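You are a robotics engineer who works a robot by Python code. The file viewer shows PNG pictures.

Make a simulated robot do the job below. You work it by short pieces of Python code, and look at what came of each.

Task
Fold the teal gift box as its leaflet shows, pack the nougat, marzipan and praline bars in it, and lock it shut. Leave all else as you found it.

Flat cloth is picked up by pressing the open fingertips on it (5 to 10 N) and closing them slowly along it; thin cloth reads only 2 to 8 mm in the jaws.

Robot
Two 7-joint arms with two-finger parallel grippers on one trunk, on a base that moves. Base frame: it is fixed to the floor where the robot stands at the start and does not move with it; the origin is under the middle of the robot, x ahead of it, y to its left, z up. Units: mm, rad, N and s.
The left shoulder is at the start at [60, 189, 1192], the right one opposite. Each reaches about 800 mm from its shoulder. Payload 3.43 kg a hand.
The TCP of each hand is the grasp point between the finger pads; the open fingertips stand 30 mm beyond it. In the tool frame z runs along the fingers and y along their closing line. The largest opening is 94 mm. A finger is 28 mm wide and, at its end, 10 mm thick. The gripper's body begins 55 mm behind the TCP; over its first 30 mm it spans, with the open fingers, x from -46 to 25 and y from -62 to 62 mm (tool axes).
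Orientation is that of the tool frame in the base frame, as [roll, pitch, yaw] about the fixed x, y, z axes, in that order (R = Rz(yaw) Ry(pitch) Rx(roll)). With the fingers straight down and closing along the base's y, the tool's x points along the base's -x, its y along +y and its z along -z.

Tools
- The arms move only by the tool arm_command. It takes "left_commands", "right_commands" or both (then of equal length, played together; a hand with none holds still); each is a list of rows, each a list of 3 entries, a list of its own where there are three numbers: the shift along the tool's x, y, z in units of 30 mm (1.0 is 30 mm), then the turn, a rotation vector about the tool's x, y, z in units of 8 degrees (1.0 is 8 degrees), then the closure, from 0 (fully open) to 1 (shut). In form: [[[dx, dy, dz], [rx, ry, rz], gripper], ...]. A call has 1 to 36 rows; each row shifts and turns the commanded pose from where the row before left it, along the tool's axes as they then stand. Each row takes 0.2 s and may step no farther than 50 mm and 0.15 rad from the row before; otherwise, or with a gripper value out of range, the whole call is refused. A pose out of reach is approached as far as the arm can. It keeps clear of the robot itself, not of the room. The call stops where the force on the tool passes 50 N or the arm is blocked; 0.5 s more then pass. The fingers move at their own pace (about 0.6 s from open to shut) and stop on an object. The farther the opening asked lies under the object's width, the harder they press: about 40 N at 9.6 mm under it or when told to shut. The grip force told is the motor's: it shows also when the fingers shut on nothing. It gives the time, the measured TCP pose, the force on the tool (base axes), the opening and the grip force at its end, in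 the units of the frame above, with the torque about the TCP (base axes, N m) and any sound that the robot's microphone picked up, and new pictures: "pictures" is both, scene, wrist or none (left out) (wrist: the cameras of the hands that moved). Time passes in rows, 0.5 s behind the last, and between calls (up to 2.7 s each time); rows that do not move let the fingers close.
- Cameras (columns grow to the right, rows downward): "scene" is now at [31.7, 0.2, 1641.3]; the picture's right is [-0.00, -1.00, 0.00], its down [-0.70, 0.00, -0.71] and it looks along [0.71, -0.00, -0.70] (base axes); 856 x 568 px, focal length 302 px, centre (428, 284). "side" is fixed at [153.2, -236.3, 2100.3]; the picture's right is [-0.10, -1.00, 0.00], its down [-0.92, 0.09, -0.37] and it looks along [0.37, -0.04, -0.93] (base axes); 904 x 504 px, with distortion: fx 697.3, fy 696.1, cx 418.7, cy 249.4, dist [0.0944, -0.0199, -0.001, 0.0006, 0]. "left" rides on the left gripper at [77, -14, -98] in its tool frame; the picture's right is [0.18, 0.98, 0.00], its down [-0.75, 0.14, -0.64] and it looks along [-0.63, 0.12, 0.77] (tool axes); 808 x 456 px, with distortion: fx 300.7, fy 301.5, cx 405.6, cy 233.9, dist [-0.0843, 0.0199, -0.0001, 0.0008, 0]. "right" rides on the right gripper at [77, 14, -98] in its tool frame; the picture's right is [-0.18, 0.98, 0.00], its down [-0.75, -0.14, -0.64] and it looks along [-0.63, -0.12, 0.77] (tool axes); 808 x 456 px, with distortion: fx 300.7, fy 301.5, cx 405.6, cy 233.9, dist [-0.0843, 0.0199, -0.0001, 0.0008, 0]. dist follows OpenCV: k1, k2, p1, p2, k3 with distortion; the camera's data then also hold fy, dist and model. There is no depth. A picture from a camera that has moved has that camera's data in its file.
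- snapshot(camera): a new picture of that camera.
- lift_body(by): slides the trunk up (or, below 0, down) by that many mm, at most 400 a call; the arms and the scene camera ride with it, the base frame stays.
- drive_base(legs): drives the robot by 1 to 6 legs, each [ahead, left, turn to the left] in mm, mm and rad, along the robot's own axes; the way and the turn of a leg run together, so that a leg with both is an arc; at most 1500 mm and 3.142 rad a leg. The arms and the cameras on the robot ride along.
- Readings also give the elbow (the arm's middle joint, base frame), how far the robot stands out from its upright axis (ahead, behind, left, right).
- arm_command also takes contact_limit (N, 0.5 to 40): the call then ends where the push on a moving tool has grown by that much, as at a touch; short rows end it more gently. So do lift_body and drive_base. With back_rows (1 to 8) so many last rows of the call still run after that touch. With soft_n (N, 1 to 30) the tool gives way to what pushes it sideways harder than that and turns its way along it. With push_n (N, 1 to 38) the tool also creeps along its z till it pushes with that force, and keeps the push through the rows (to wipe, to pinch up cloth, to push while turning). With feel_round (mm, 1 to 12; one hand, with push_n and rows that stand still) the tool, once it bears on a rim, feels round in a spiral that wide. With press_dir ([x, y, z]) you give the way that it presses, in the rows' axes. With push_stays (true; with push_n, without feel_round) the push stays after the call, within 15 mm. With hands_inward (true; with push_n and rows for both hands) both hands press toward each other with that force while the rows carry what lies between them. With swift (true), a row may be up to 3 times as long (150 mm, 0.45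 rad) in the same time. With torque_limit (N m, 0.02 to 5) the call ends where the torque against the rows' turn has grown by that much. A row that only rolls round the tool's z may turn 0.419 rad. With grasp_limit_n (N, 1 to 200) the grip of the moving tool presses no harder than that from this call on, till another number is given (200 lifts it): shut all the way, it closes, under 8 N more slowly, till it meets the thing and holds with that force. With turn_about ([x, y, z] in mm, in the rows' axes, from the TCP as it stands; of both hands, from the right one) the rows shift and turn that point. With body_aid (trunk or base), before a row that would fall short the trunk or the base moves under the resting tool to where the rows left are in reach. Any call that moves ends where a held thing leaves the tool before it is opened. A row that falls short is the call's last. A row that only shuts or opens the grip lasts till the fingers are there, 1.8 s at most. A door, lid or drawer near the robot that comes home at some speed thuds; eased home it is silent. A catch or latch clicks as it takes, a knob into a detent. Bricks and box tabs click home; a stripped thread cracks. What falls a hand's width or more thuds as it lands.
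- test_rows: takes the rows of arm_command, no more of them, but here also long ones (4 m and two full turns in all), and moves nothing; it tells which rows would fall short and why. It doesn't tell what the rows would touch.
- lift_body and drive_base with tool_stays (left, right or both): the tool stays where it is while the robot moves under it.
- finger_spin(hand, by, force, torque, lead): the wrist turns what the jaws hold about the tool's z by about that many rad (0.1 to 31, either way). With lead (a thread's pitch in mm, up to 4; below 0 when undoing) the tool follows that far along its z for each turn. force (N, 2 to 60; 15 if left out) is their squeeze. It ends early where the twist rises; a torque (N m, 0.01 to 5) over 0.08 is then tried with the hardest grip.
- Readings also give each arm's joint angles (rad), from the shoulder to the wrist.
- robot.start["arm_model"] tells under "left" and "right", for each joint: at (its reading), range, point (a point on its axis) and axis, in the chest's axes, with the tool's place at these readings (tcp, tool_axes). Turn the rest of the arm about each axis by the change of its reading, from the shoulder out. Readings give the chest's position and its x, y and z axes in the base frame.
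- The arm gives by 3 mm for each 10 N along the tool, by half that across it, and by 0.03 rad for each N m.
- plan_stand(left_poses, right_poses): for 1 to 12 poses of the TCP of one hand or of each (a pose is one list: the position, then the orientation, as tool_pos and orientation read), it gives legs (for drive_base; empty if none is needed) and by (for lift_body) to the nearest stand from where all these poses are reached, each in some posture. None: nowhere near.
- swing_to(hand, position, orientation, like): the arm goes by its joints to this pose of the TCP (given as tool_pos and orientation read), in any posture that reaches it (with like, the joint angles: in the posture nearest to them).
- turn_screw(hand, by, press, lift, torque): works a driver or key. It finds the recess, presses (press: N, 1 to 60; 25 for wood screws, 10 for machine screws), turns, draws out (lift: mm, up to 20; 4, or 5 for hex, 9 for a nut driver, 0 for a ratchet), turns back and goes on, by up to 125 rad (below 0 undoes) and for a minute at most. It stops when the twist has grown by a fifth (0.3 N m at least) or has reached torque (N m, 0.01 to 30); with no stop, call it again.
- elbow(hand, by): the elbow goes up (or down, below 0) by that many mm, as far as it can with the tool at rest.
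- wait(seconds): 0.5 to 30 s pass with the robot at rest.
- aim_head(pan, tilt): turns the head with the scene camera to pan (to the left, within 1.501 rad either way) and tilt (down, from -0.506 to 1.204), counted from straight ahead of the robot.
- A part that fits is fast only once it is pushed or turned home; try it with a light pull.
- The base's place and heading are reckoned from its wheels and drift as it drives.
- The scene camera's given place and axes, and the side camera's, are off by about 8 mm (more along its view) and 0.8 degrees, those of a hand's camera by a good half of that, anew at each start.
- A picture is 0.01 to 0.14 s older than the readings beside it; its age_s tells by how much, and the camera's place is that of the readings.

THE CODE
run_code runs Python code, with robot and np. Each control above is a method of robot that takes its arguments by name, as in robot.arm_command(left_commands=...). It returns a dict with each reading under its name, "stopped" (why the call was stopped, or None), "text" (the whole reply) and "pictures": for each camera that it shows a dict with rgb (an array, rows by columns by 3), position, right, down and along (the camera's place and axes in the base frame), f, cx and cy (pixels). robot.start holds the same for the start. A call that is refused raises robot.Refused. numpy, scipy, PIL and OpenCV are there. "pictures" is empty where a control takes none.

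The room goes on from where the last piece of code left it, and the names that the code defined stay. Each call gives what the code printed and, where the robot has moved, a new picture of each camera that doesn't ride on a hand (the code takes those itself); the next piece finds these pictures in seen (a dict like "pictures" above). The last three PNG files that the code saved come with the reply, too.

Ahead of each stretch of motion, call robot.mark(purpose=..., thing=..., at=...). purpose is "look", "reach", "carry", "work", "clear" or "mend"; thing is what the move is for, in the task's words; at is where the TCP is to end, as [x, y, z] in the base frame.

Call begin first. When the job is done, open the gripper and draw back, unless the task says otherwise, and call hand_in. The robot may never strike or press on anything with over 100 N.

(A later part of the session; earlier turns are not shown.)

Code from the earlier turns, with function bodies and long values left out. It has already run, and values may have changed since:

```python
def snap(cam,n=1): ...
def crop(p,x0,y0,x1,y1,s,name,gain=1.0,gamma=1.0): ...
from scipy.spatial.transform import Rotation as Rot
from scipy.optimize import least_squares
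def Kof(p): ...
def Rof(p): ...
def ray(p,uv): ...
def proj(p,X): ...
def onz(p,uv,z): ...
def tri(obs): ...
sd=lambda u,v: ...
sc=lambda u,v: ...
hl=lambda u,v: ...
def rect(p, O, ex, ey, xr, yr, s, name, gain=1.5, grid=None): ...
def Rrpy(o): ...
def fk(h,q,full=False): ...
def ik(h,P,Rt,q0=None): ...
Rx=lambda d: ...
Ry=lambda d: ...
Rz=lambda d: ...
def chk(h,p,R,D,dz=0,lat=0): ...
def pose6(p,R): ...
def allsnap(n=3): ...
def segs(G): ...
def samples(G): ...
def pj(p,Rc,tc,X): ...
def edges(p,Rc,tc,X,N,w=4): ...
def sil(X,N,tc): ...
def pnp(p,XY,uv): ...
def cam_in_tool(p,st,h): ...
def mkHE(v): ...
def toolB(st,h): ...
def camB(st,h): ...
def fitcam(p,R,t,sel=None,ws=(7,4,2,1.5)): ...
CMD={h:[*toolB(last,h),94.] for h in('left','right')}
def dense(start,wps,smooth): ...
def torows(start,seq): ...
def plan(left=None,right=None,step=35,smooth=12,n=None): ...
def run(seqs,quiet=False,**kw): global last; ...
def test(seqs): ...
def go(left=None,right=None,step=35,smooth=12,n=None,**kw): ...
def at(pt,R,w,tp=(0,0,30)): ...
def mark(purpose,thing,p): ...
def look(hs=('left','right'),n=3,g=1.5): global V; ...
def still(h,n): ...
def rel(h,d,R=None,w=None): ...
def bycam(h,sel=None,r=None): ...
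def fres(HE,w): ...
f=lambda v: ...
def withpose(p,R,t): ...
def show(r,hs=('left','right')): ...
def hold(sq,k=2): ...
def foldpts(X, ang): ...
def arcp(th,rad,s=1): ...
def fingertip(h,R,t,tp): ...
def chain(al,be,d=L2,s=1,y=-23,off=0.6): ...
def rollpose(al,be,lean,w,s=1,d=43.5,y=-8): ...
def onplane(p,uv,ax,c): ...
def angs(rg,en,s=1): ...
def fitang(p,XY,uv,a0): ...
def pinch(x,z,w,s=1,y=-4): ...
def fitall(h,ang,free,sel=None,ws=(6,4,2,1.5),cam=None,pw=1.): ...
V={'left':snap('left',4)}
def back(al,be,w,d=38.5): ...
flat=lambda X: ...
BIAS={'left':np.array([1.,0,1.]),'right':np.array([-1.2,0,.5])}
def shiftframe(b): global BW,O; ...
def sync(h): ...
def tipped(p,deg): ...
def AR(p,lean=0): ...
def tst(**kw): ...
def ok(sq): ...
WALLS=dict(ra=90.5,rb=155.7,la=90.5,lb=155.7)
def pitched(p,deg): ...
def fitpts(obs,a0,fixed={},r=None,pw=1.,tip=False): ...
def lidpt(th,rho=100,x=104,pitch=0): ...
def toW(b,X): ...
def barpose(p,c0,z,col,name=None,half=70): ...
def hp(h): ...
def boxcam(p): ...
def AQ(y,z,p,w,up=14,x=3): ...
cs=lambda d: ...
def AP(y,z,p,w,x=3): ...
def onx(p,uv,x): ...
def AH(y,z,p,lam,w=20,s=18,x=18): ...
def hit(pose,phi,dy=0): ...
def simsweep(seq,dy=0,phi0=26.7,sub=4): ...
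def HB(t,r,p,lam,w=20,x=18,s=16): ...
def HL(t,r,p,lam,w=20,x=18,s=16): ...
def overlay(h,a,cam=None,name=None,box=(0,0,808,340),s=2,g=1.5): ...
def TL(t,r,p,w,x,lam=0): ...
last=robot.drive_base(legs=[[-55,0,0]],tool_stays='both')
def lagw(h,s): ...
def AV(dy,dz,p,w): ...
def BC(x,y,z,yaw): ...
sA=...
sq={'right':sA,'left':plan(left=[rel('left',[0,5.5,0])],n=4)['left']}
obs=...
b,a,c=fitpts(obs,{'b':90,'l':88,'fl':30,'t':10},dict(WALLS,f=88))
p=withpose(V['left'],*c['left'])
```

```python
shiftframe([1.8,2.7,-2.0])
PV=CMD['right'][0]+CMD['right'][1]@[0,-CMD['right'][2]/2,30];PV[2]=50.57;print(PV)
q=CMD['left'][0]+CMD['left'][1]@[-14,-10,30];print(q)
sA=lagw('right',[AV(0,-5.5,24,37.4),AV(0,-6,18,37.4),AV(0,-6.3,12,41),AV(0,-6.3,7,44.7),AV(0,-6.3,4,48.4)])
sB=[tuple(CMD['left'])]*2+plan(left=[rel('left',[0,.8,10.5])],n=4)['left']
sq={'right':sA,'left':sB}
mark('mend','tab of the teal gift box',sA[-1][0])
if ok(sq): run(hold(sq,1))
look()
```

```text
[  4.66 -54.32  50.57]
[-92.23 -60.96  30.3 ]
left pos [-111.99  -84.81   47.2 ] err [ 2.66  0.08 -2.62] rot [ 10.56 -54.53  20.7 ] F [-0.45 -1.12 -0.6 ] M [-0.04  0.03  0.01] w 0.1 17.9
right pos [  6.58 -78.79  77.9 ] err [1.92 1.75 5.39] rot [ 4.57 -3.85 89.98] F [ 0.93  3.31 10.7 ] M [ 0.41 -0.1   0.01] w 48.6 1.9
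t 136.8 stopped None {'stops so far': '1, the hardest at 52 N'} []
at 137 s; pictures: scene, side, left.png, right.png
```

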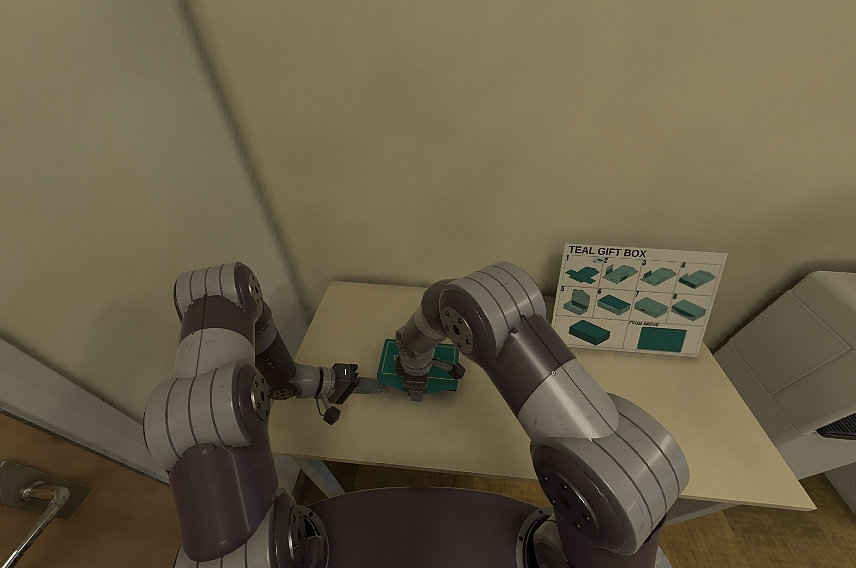

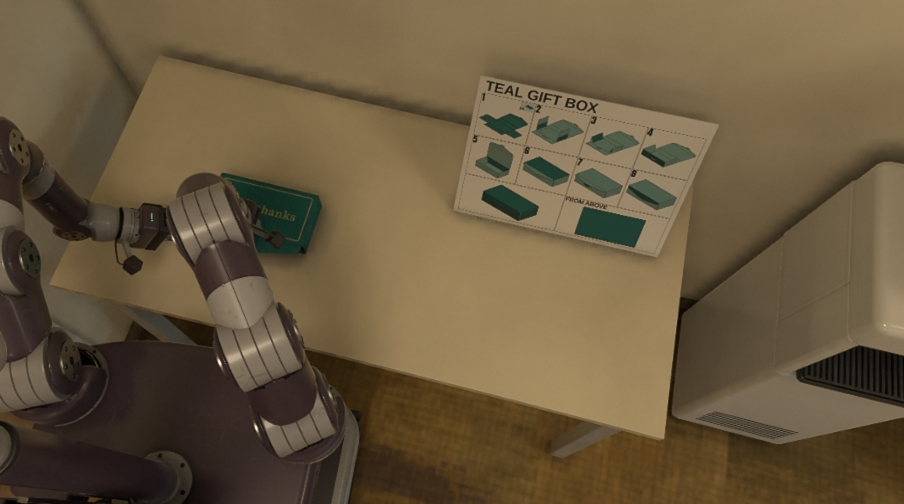

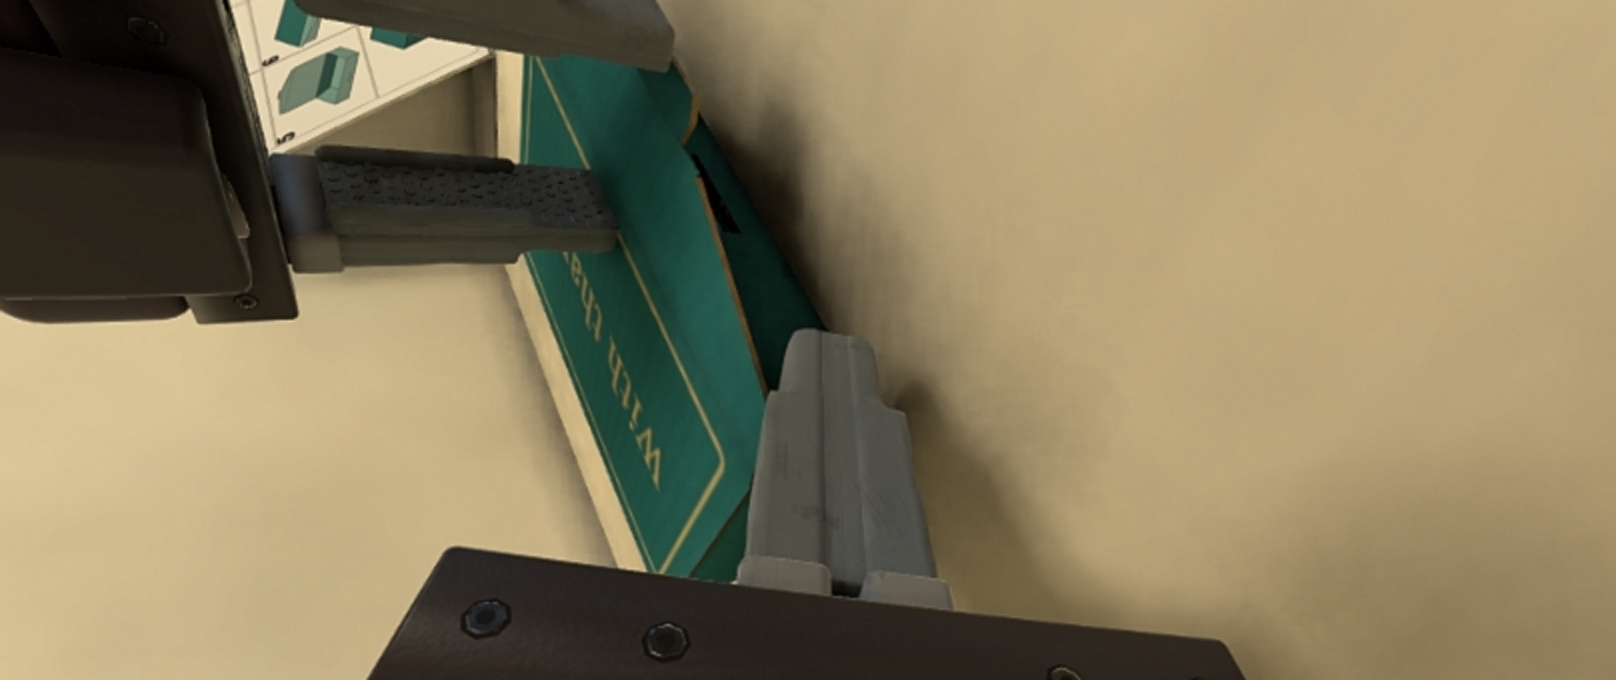

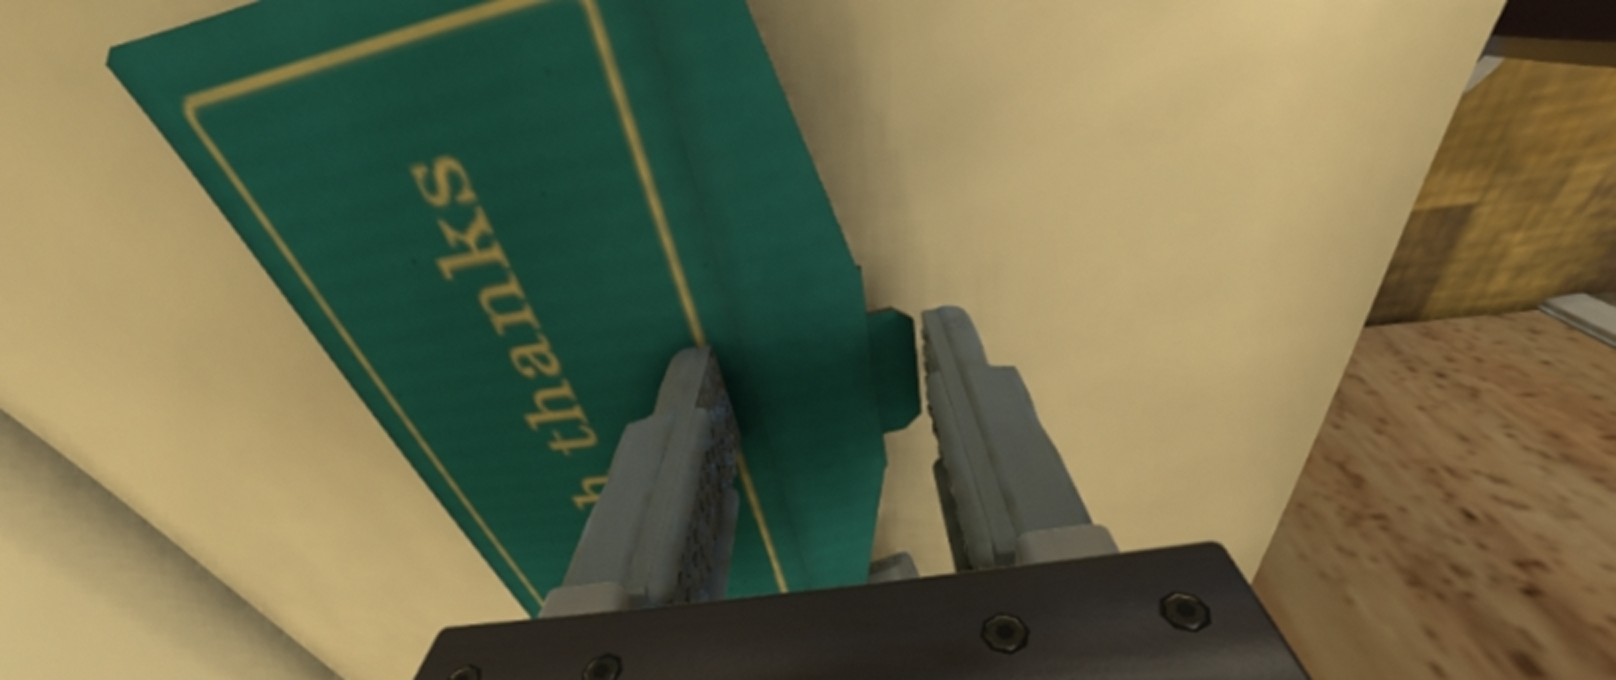

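```python
def fit2(obs,lines,a0,fixed):
    # obs: points; lines: {hand:[((flat p1),(flat p2),(u,v))]}
    r=last;ks=list(a0);hs=['right','left'];n0=3+len(ks)
    def cams(v):
        Rb,tb=Rz(v[2]),np.array([v[0],v[1],0]);o={}
        for i,h in enumerate(hs):
            R,t=camB(r,h);d=v[n0+6*i:n0+6+6*i];t=t-BIAS[h]+d[3:]
            o[h]=(Rb.T@Rot.from_rotvec(np.radians(d[:3])).as_matrix()@R,Rb.T@(t-tb))
        return o
    X3=lambda x:list(x)+[.6]*(3-len(x))
    def ang(v):
        a=dict(fixed);a.update(zip(ks,v[3:n0]))
        if 'l' not in a: a['l']=180.2-a['b']
        return a
    def f(v):
        a=ang(v);c=cams(v);out=[]
        for h in hs:
            if obs.get(h):
                X=np.array([X3(x) for x,_ in obs[h]],float)
                out+=list((pj(V[h],*c[h],foldpts(X,a))-np.array([hl(*u) for _,u in obs[h]])).ravel())
            for p1,p2,u in lines.get(h,[]):
                P=foldpts([X3(p1),X3(p2)],a)-c[h][1];n=np.cross(P[0],P[1]);n/=np.linalg.norm(n)
                out.append(300*n@ray(withpose(V[h],*c[h]),hl(*u))[1])
        return np.r_[out,v[n0:]*np.tile([3,3,3,.7,.7,.7],2),(v[3:n0]-[a0[k] for k in ks])*[.5 if k=='b' else .01 for k in ks]]
    s=least_squares(f,np.r_[np.zeros(3),[a0[k] for k in ks],np.zeros(12)]);v=s.x;a=ang(v);c=cams(v)
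    print('box',v[:3],{k:round(float(a[k]),1) for k in ks},'res',np.round(s.fun[:-12-len(ks)],1))
    w=last['right_gripper_width']/2
    print('rear pad',fingertip('right',*c['right'],(0,-w,30)),'front pad',fingertip('right',*c['right'],(0,w,30)),'B corner',fingertip('left',*c['left'],(-14,-10,30)))
    print('L,F,T,tip,walltop',foldpts([[0,y,.6] for y in (105.5,220,251,263.7,-103)],a)[:,1:].round(1).tolist())
    return v[:3],a,c
GF=((-90,211.5,0),(90,211.5,0));GB=((-90,115.5,0),(90,115.5,0));WB=((-100,-56.3,0),(100,-56.3,0))
BIAS['left']=np.array([1.,0,-.3])
obs={'right':[((92,115.5,0),(186,105)),((18,252),(867,311)),((30,251),(857,266)),((-18,252),(885,433)),((-30,251),(885,468)),((13.5,263.7),(914,317)),((-13.5,263.7),(920,415))],
'left':[((-92,211.5,0),(724,467)),((-19.5,-70.1,0),(742,233)),((19.5,-70.1,0),(698,155)),((-13.5,263.7),(696,95)),((-18,252),(682,143)),((-30,251),(698,178))]}
lines={'right':[GF+(u,) for u in [(587,3),(699,342),(784,588)]],'left':[GF+(u,) for u in [(536,60),(620,236)]]}
b,a,c=fit2(obs,lines,{'f':84,'b':93,'fl':15,'t':0},WALLS)
overlay('left',a,c['left'],box=(230,0,430,280),s=5,g=2.4)
overlay('right',a,c['right'],box=(300,0,600,310),s=4,g=1.7)
```

```text
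box [1.19 2.72 0.1 ] {'f': 72.2, 'b': 92.2, 'fl': 13.2, 't': 0.8} res [-0.6  0.4 -0.3  1.6 -0.8  0.8 -1.  -0.3 -0.5 -1.   0.6  1.5  1.4 -2.8 -0.8 -0.8 -0.   0.4 -1.9  0.5  0.6 -0.1 -0.3 -0.2 -0.2 -0.2  0.9 -0.5  0.4 -0.7  0.5]
rear pad [  4.04 -55.04  49.02] front pad [   4.08 -103.41   44.3 ] B corner [-88.82 -62.42  36.83]
L,F,T,tip,walltop [[54.1, 50.1], [-60.4, 49.7], [-90.6, 42.5], [-102.9, 39.4], [-70.4, 45.3]]
at 137 s; pictures: left_ov.png, right_ov.png
```

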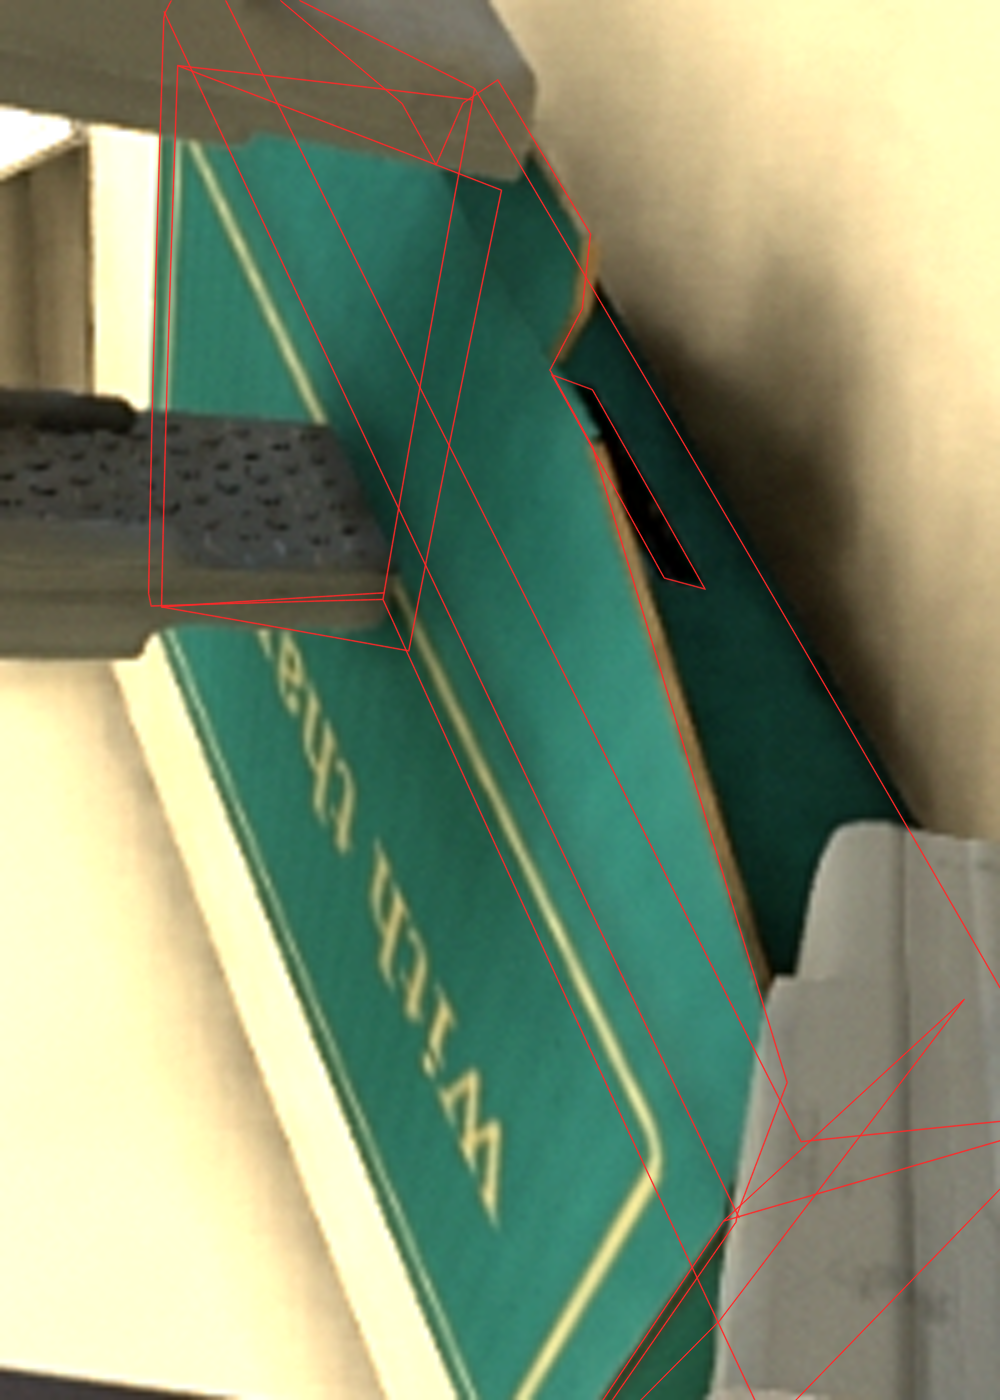

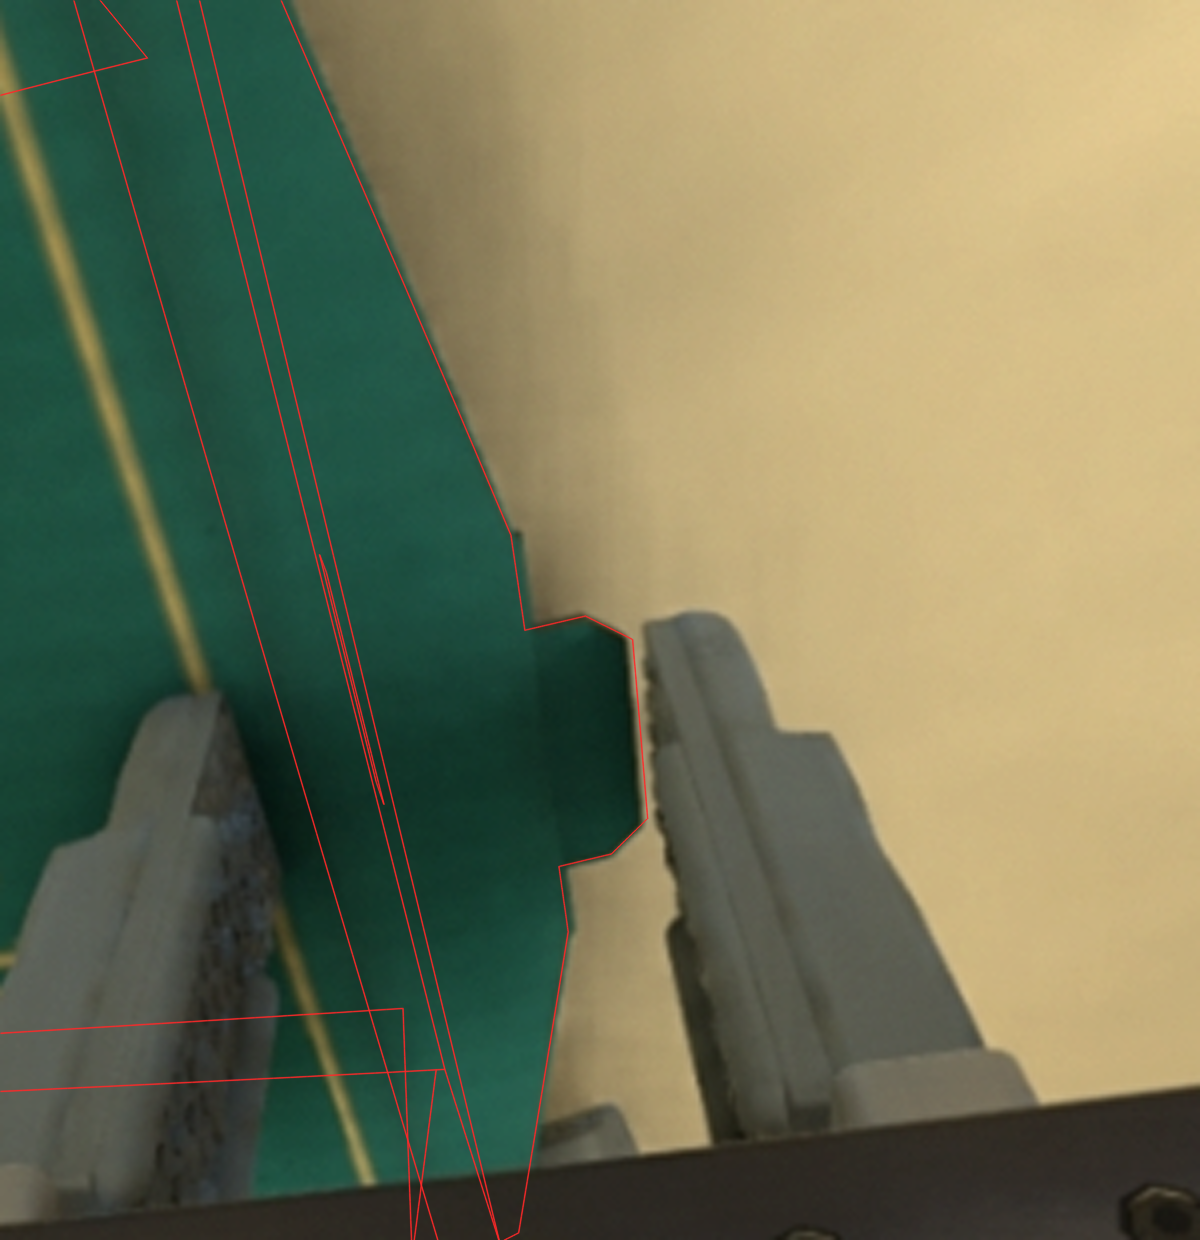

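```python
sA=lagw('right',[AV(-.3,-6.3,6,45),AV(-.5,-6.3,11,45),AV(-.7,-6.3,15.5,45),AV(-.9,-6.3,18.5,45),AV(-1,-6.2,22.5,41.9),AV(-1,-6.1,27.5,38.8)])
sq={'right':sA}
mark('work','tab of the teal gift box',sA[-1][0])
if ok(sq): run(hold(sq,1))
look()
```

```text
left pos [-112.34  -85.04   47.3 ] err [ 2.32 -0.15 -2.52] rot [ 10.57 -54.47  20.62] F [-1.67 -1.68 -2.82] M [-0.07  0.04 -0.04] w 0.1 18.3
right pos [  2.85 -85.87  65.6 ] err [-1.8   0.5   3.48] rot [ 22.35 -22.15  87.79] F [ 1.23  2.26 10.83] M [ 0.24 -0.03 -0.1 ] w 39.7 5.0
t 138.5 stopped None {'stops so far': '1, the hardest at 52 N'} []
at 139 s; pictures: scene, side, left.png, right.png
```

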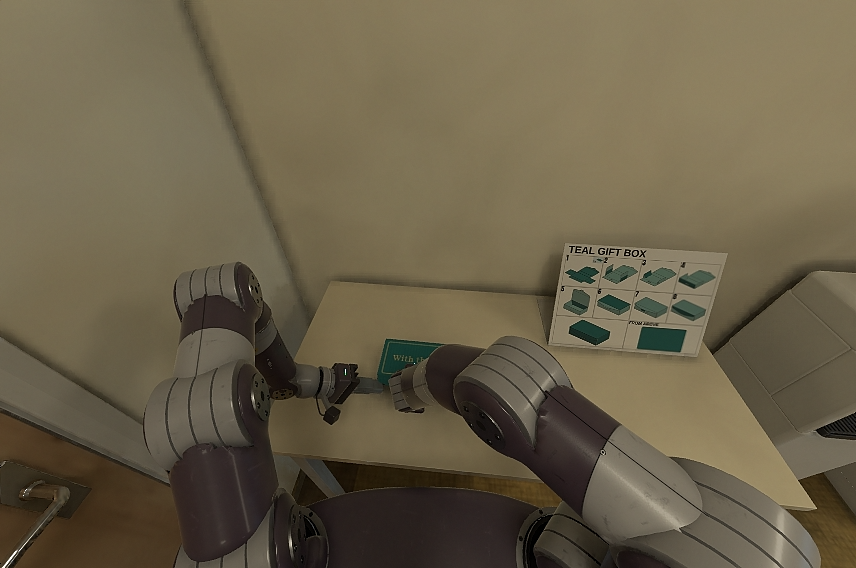

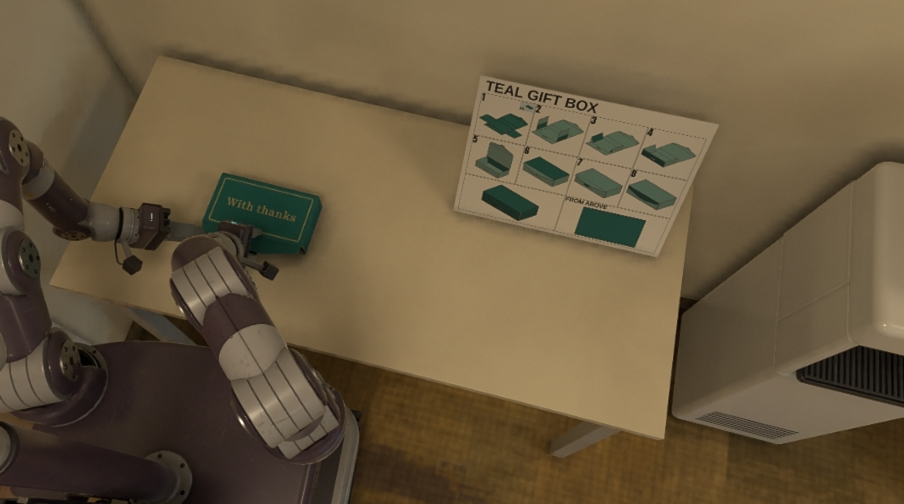

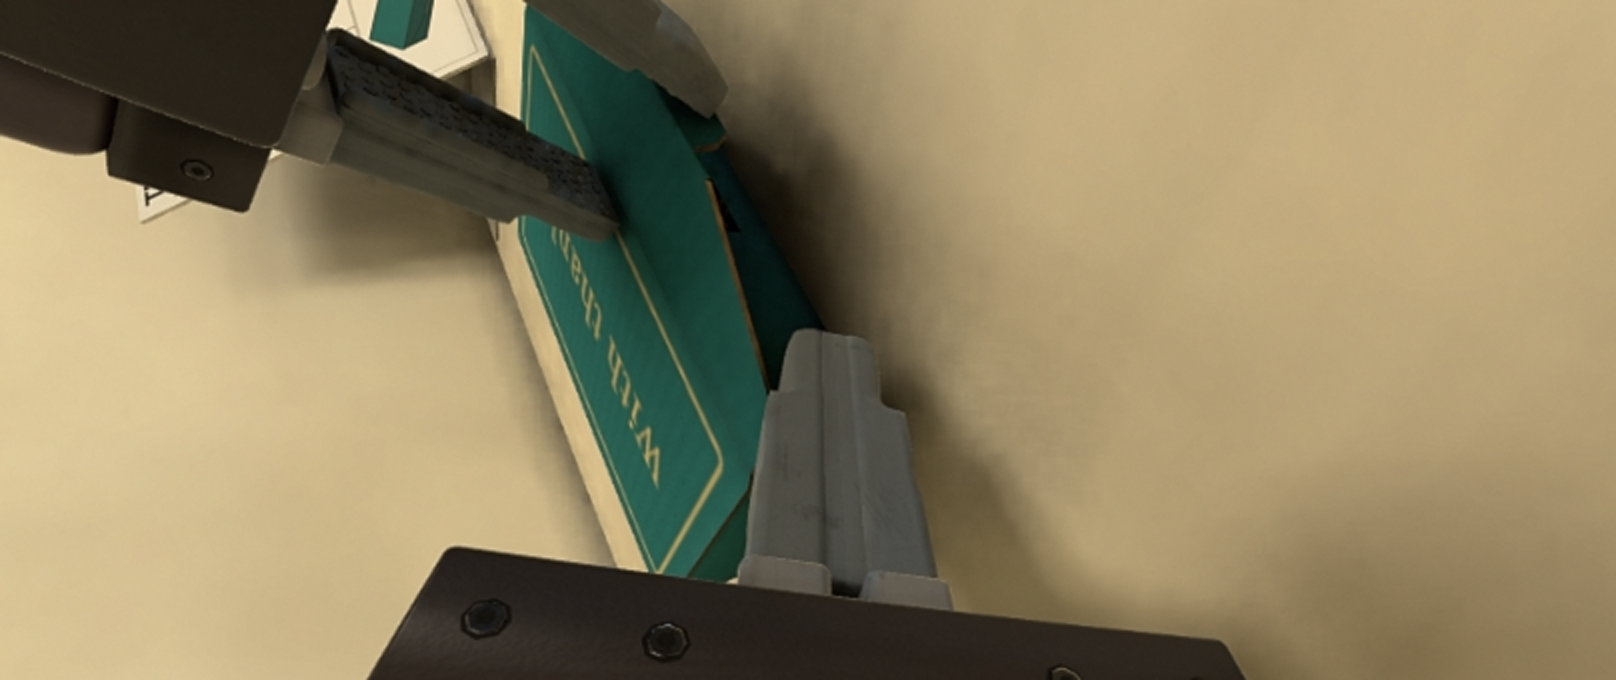

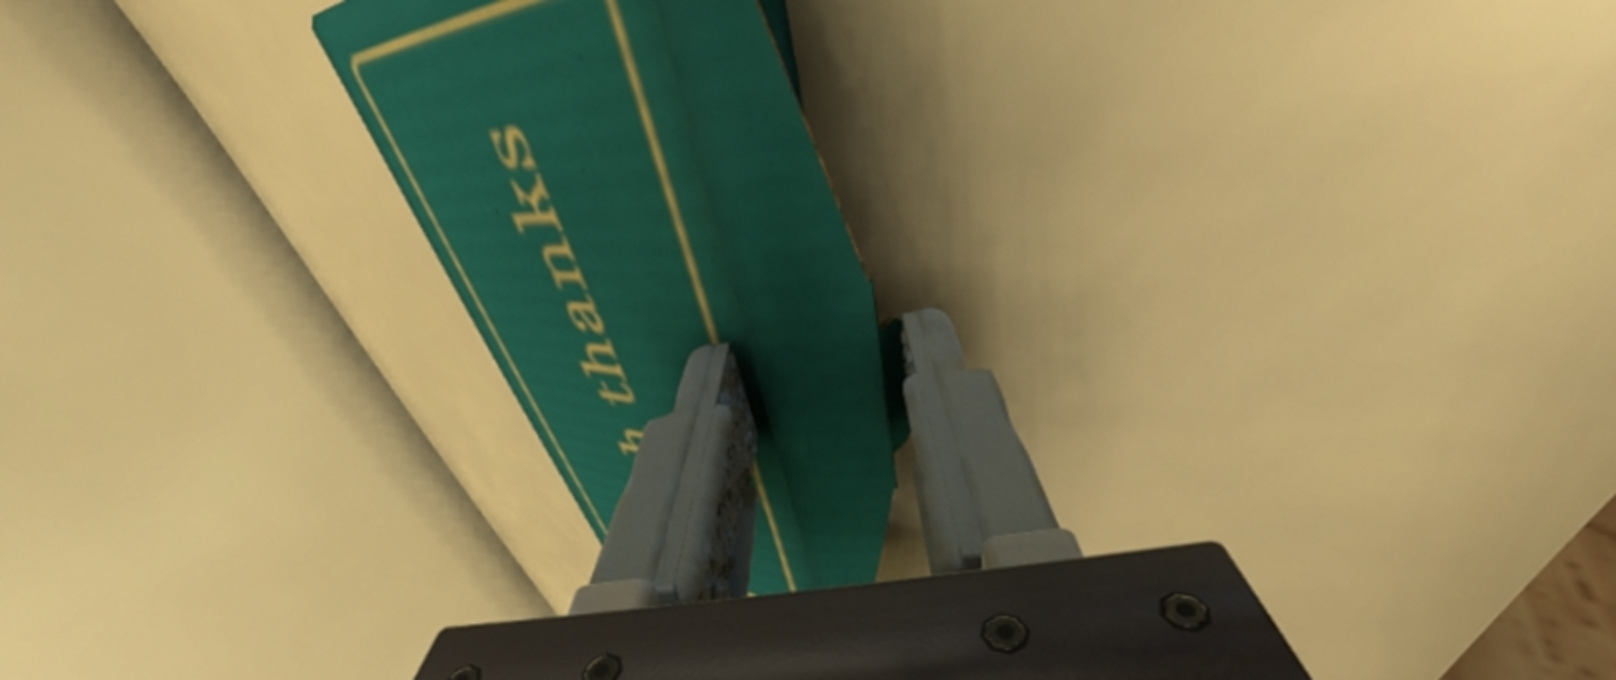

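```python
crop(V['left'],280,10,400,130,10,'l.png',2.6)
obs={'right':[((92,115.5,0),(354,62)),((18,252),(880,325)),((30,251),(870,281)),((-18,252),(894,452)),((-30,251),(894,490))],
'left':[((-92,211.5,0),(721,465)),((92,211.5,0),(532,46)),((-19.5,-70.1,0),(740,233)),((-13.5,263.7),(725,131)),((-18,252),(696,152)),((-30,251),(708,182))]}
lines={'right':[GF+(u,) for u in [(612,3),(714,340),(792,588)]],'left':[GF+(u,) for u in [(619,238)]]}
b,a,c=fit2(obs,lines,{'f':84,'b':91,'fl':15,'t':50},WALLS)
overlay('left',a,c['left'],box=(280,10,400,130),s=10,g=2.6)
overlay('right',a,c['right'],box=(330,120,520,270),s=7,g=2)
```

```text
box [ 0.78  1.01 -0.29] {'f': 76.8, 'b': 90.6, 'fl': 20.6, 't': 49.9} res [-0.9  0.1 -0.6  1.9 -0.4 -0.2 -0.1 -0.1  0.7 -1.3 -0.3 -0.8 -0.7  0.6 -1.3 -0.4 -0.3  0.3  0.2  1.2 -0.1 -1.   0.2 -0.4  0.9  0.2]
rear pad [  3.24 -54.7   48.7 ] front pad [  3.44 -89.51  29.61] B corner [-89.8  -62.36  36.94]
L,F,T,tip,walltop [[55.5, 50.1], [-59.0, 49.7], [-88.0, 38.7], [-92.2, 26.7], [-66.8, 46.4]]
at 139 s; pictures: l.png, left_ov.png, right_ov.png
```

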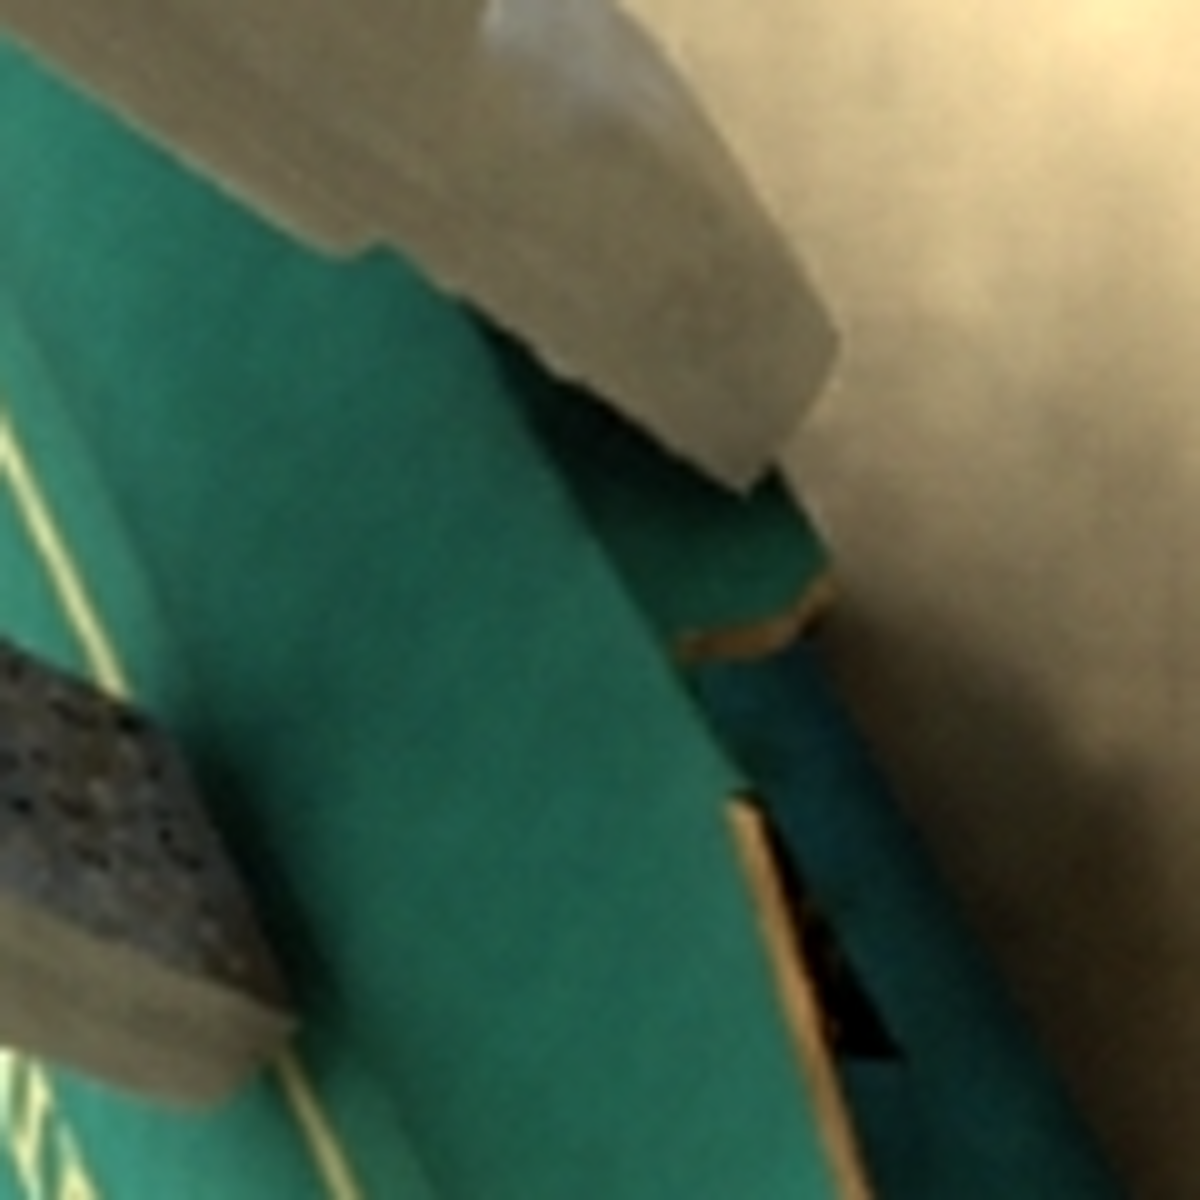

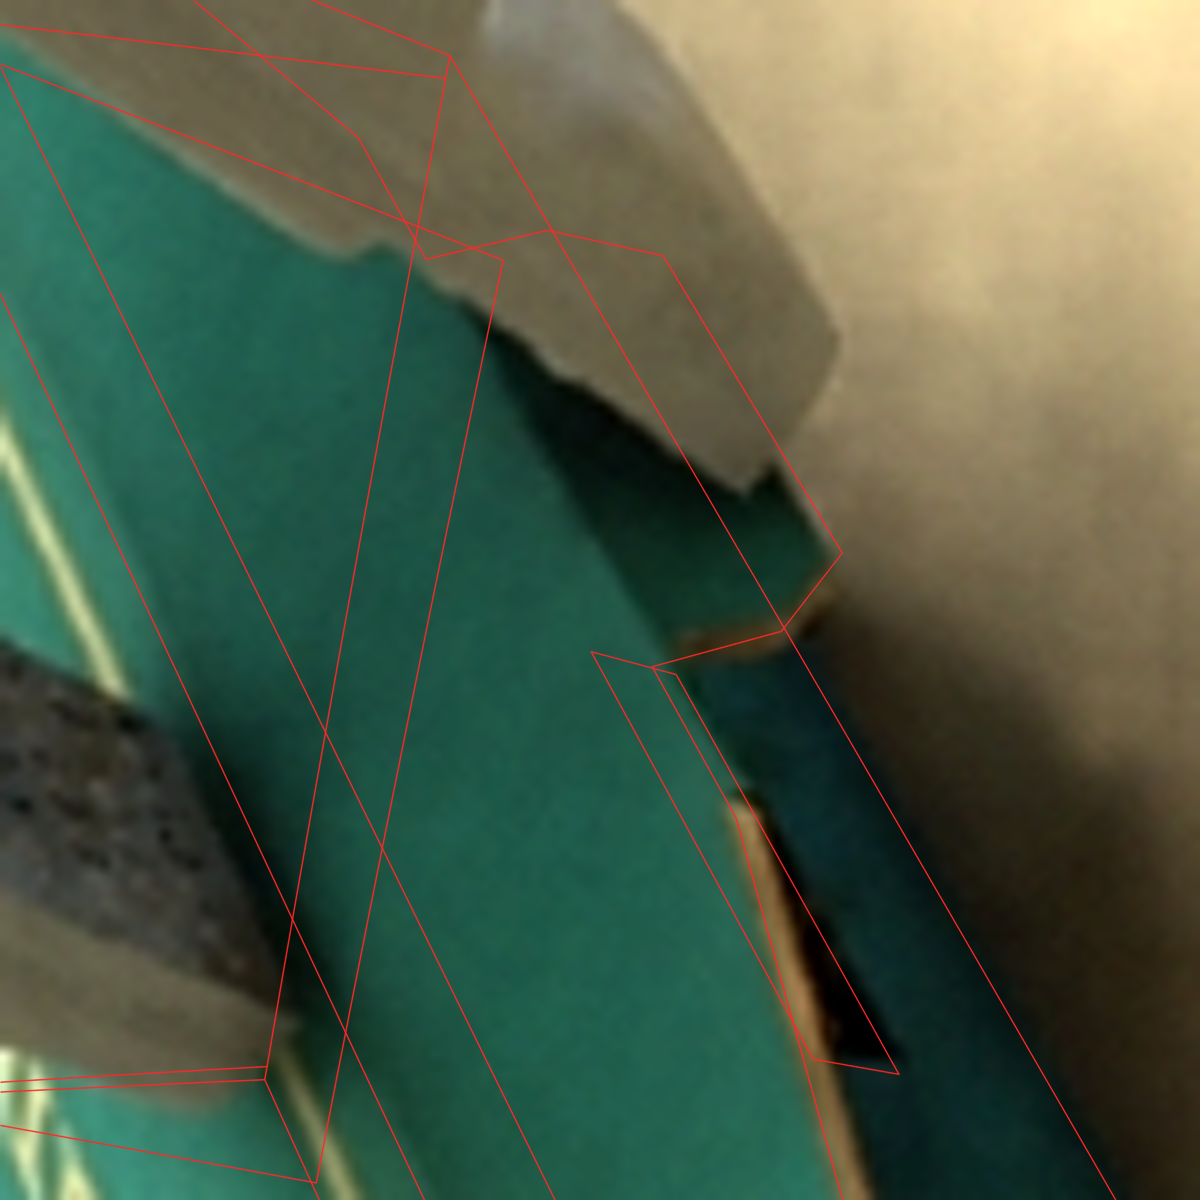

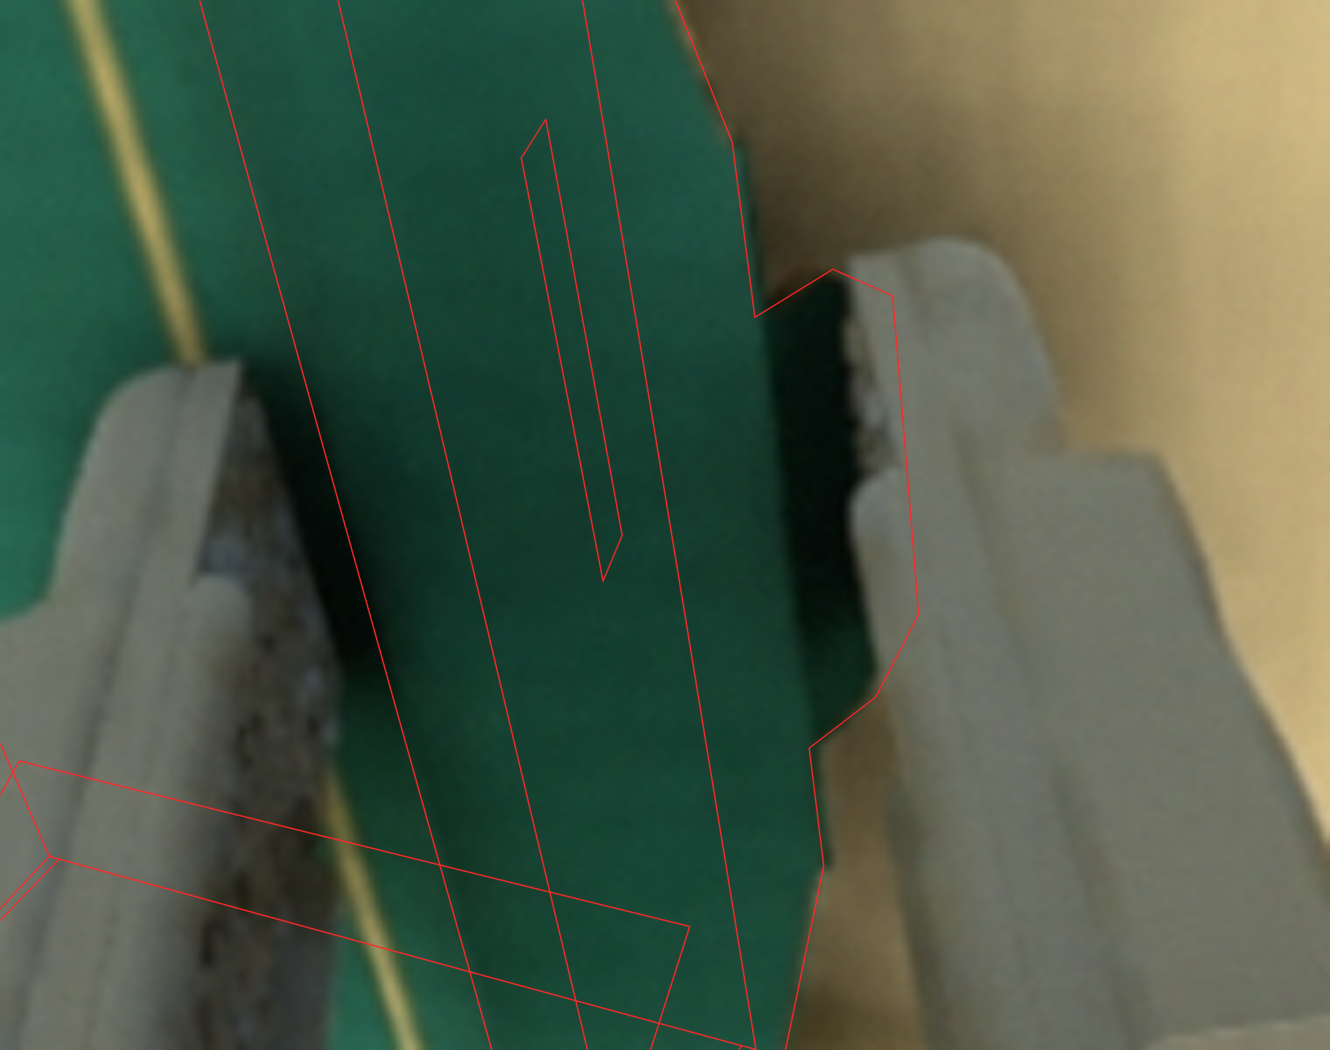

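```python
sA=lagw('right',[AV(-1,-6,33,35.7),AV(-1,-5.9,39,32.6),AV(-1,-5.7,45.5,29.5),AV(-1,-5.5,51.5,26.4),AV(-1,-5.3,56.5,23.3),AV(-1,-5.2,59.5,20.2)])
sq={'right':sA}
mark('work','tab of the teal gift box',sA[-1][0])
if ok(sq): run(hold(sq,1))
print(last['right_joint angles'])
look()
```

```text
left pos [-112.12  -85.06   48.2 ] err [ 2.54 -0.18 -1.62] rot [ 10.77 -54.49  20.72] F [-0.39 -0.69 -0.57] M [-0.04 -0.01  0.02] w 0.1 18.2
right pos [  4.71 -86.59  54.2 ] err [ 0.05 -0.3   2.31] rot [ 47.18 -46.97  80.66] F [0.89 2.43 8.47] M [ 0.35 -0.02 -0.04] w 21.9 6.1
t 140.5 stopped None {'stops so far': '1, the hardest at 52 N'} []
[-0.995, 0.091, 1.648, 1.154, -1.911, 0.956, 1.307]
at 141 s; pictures: scene, side, left.png, right.png
```

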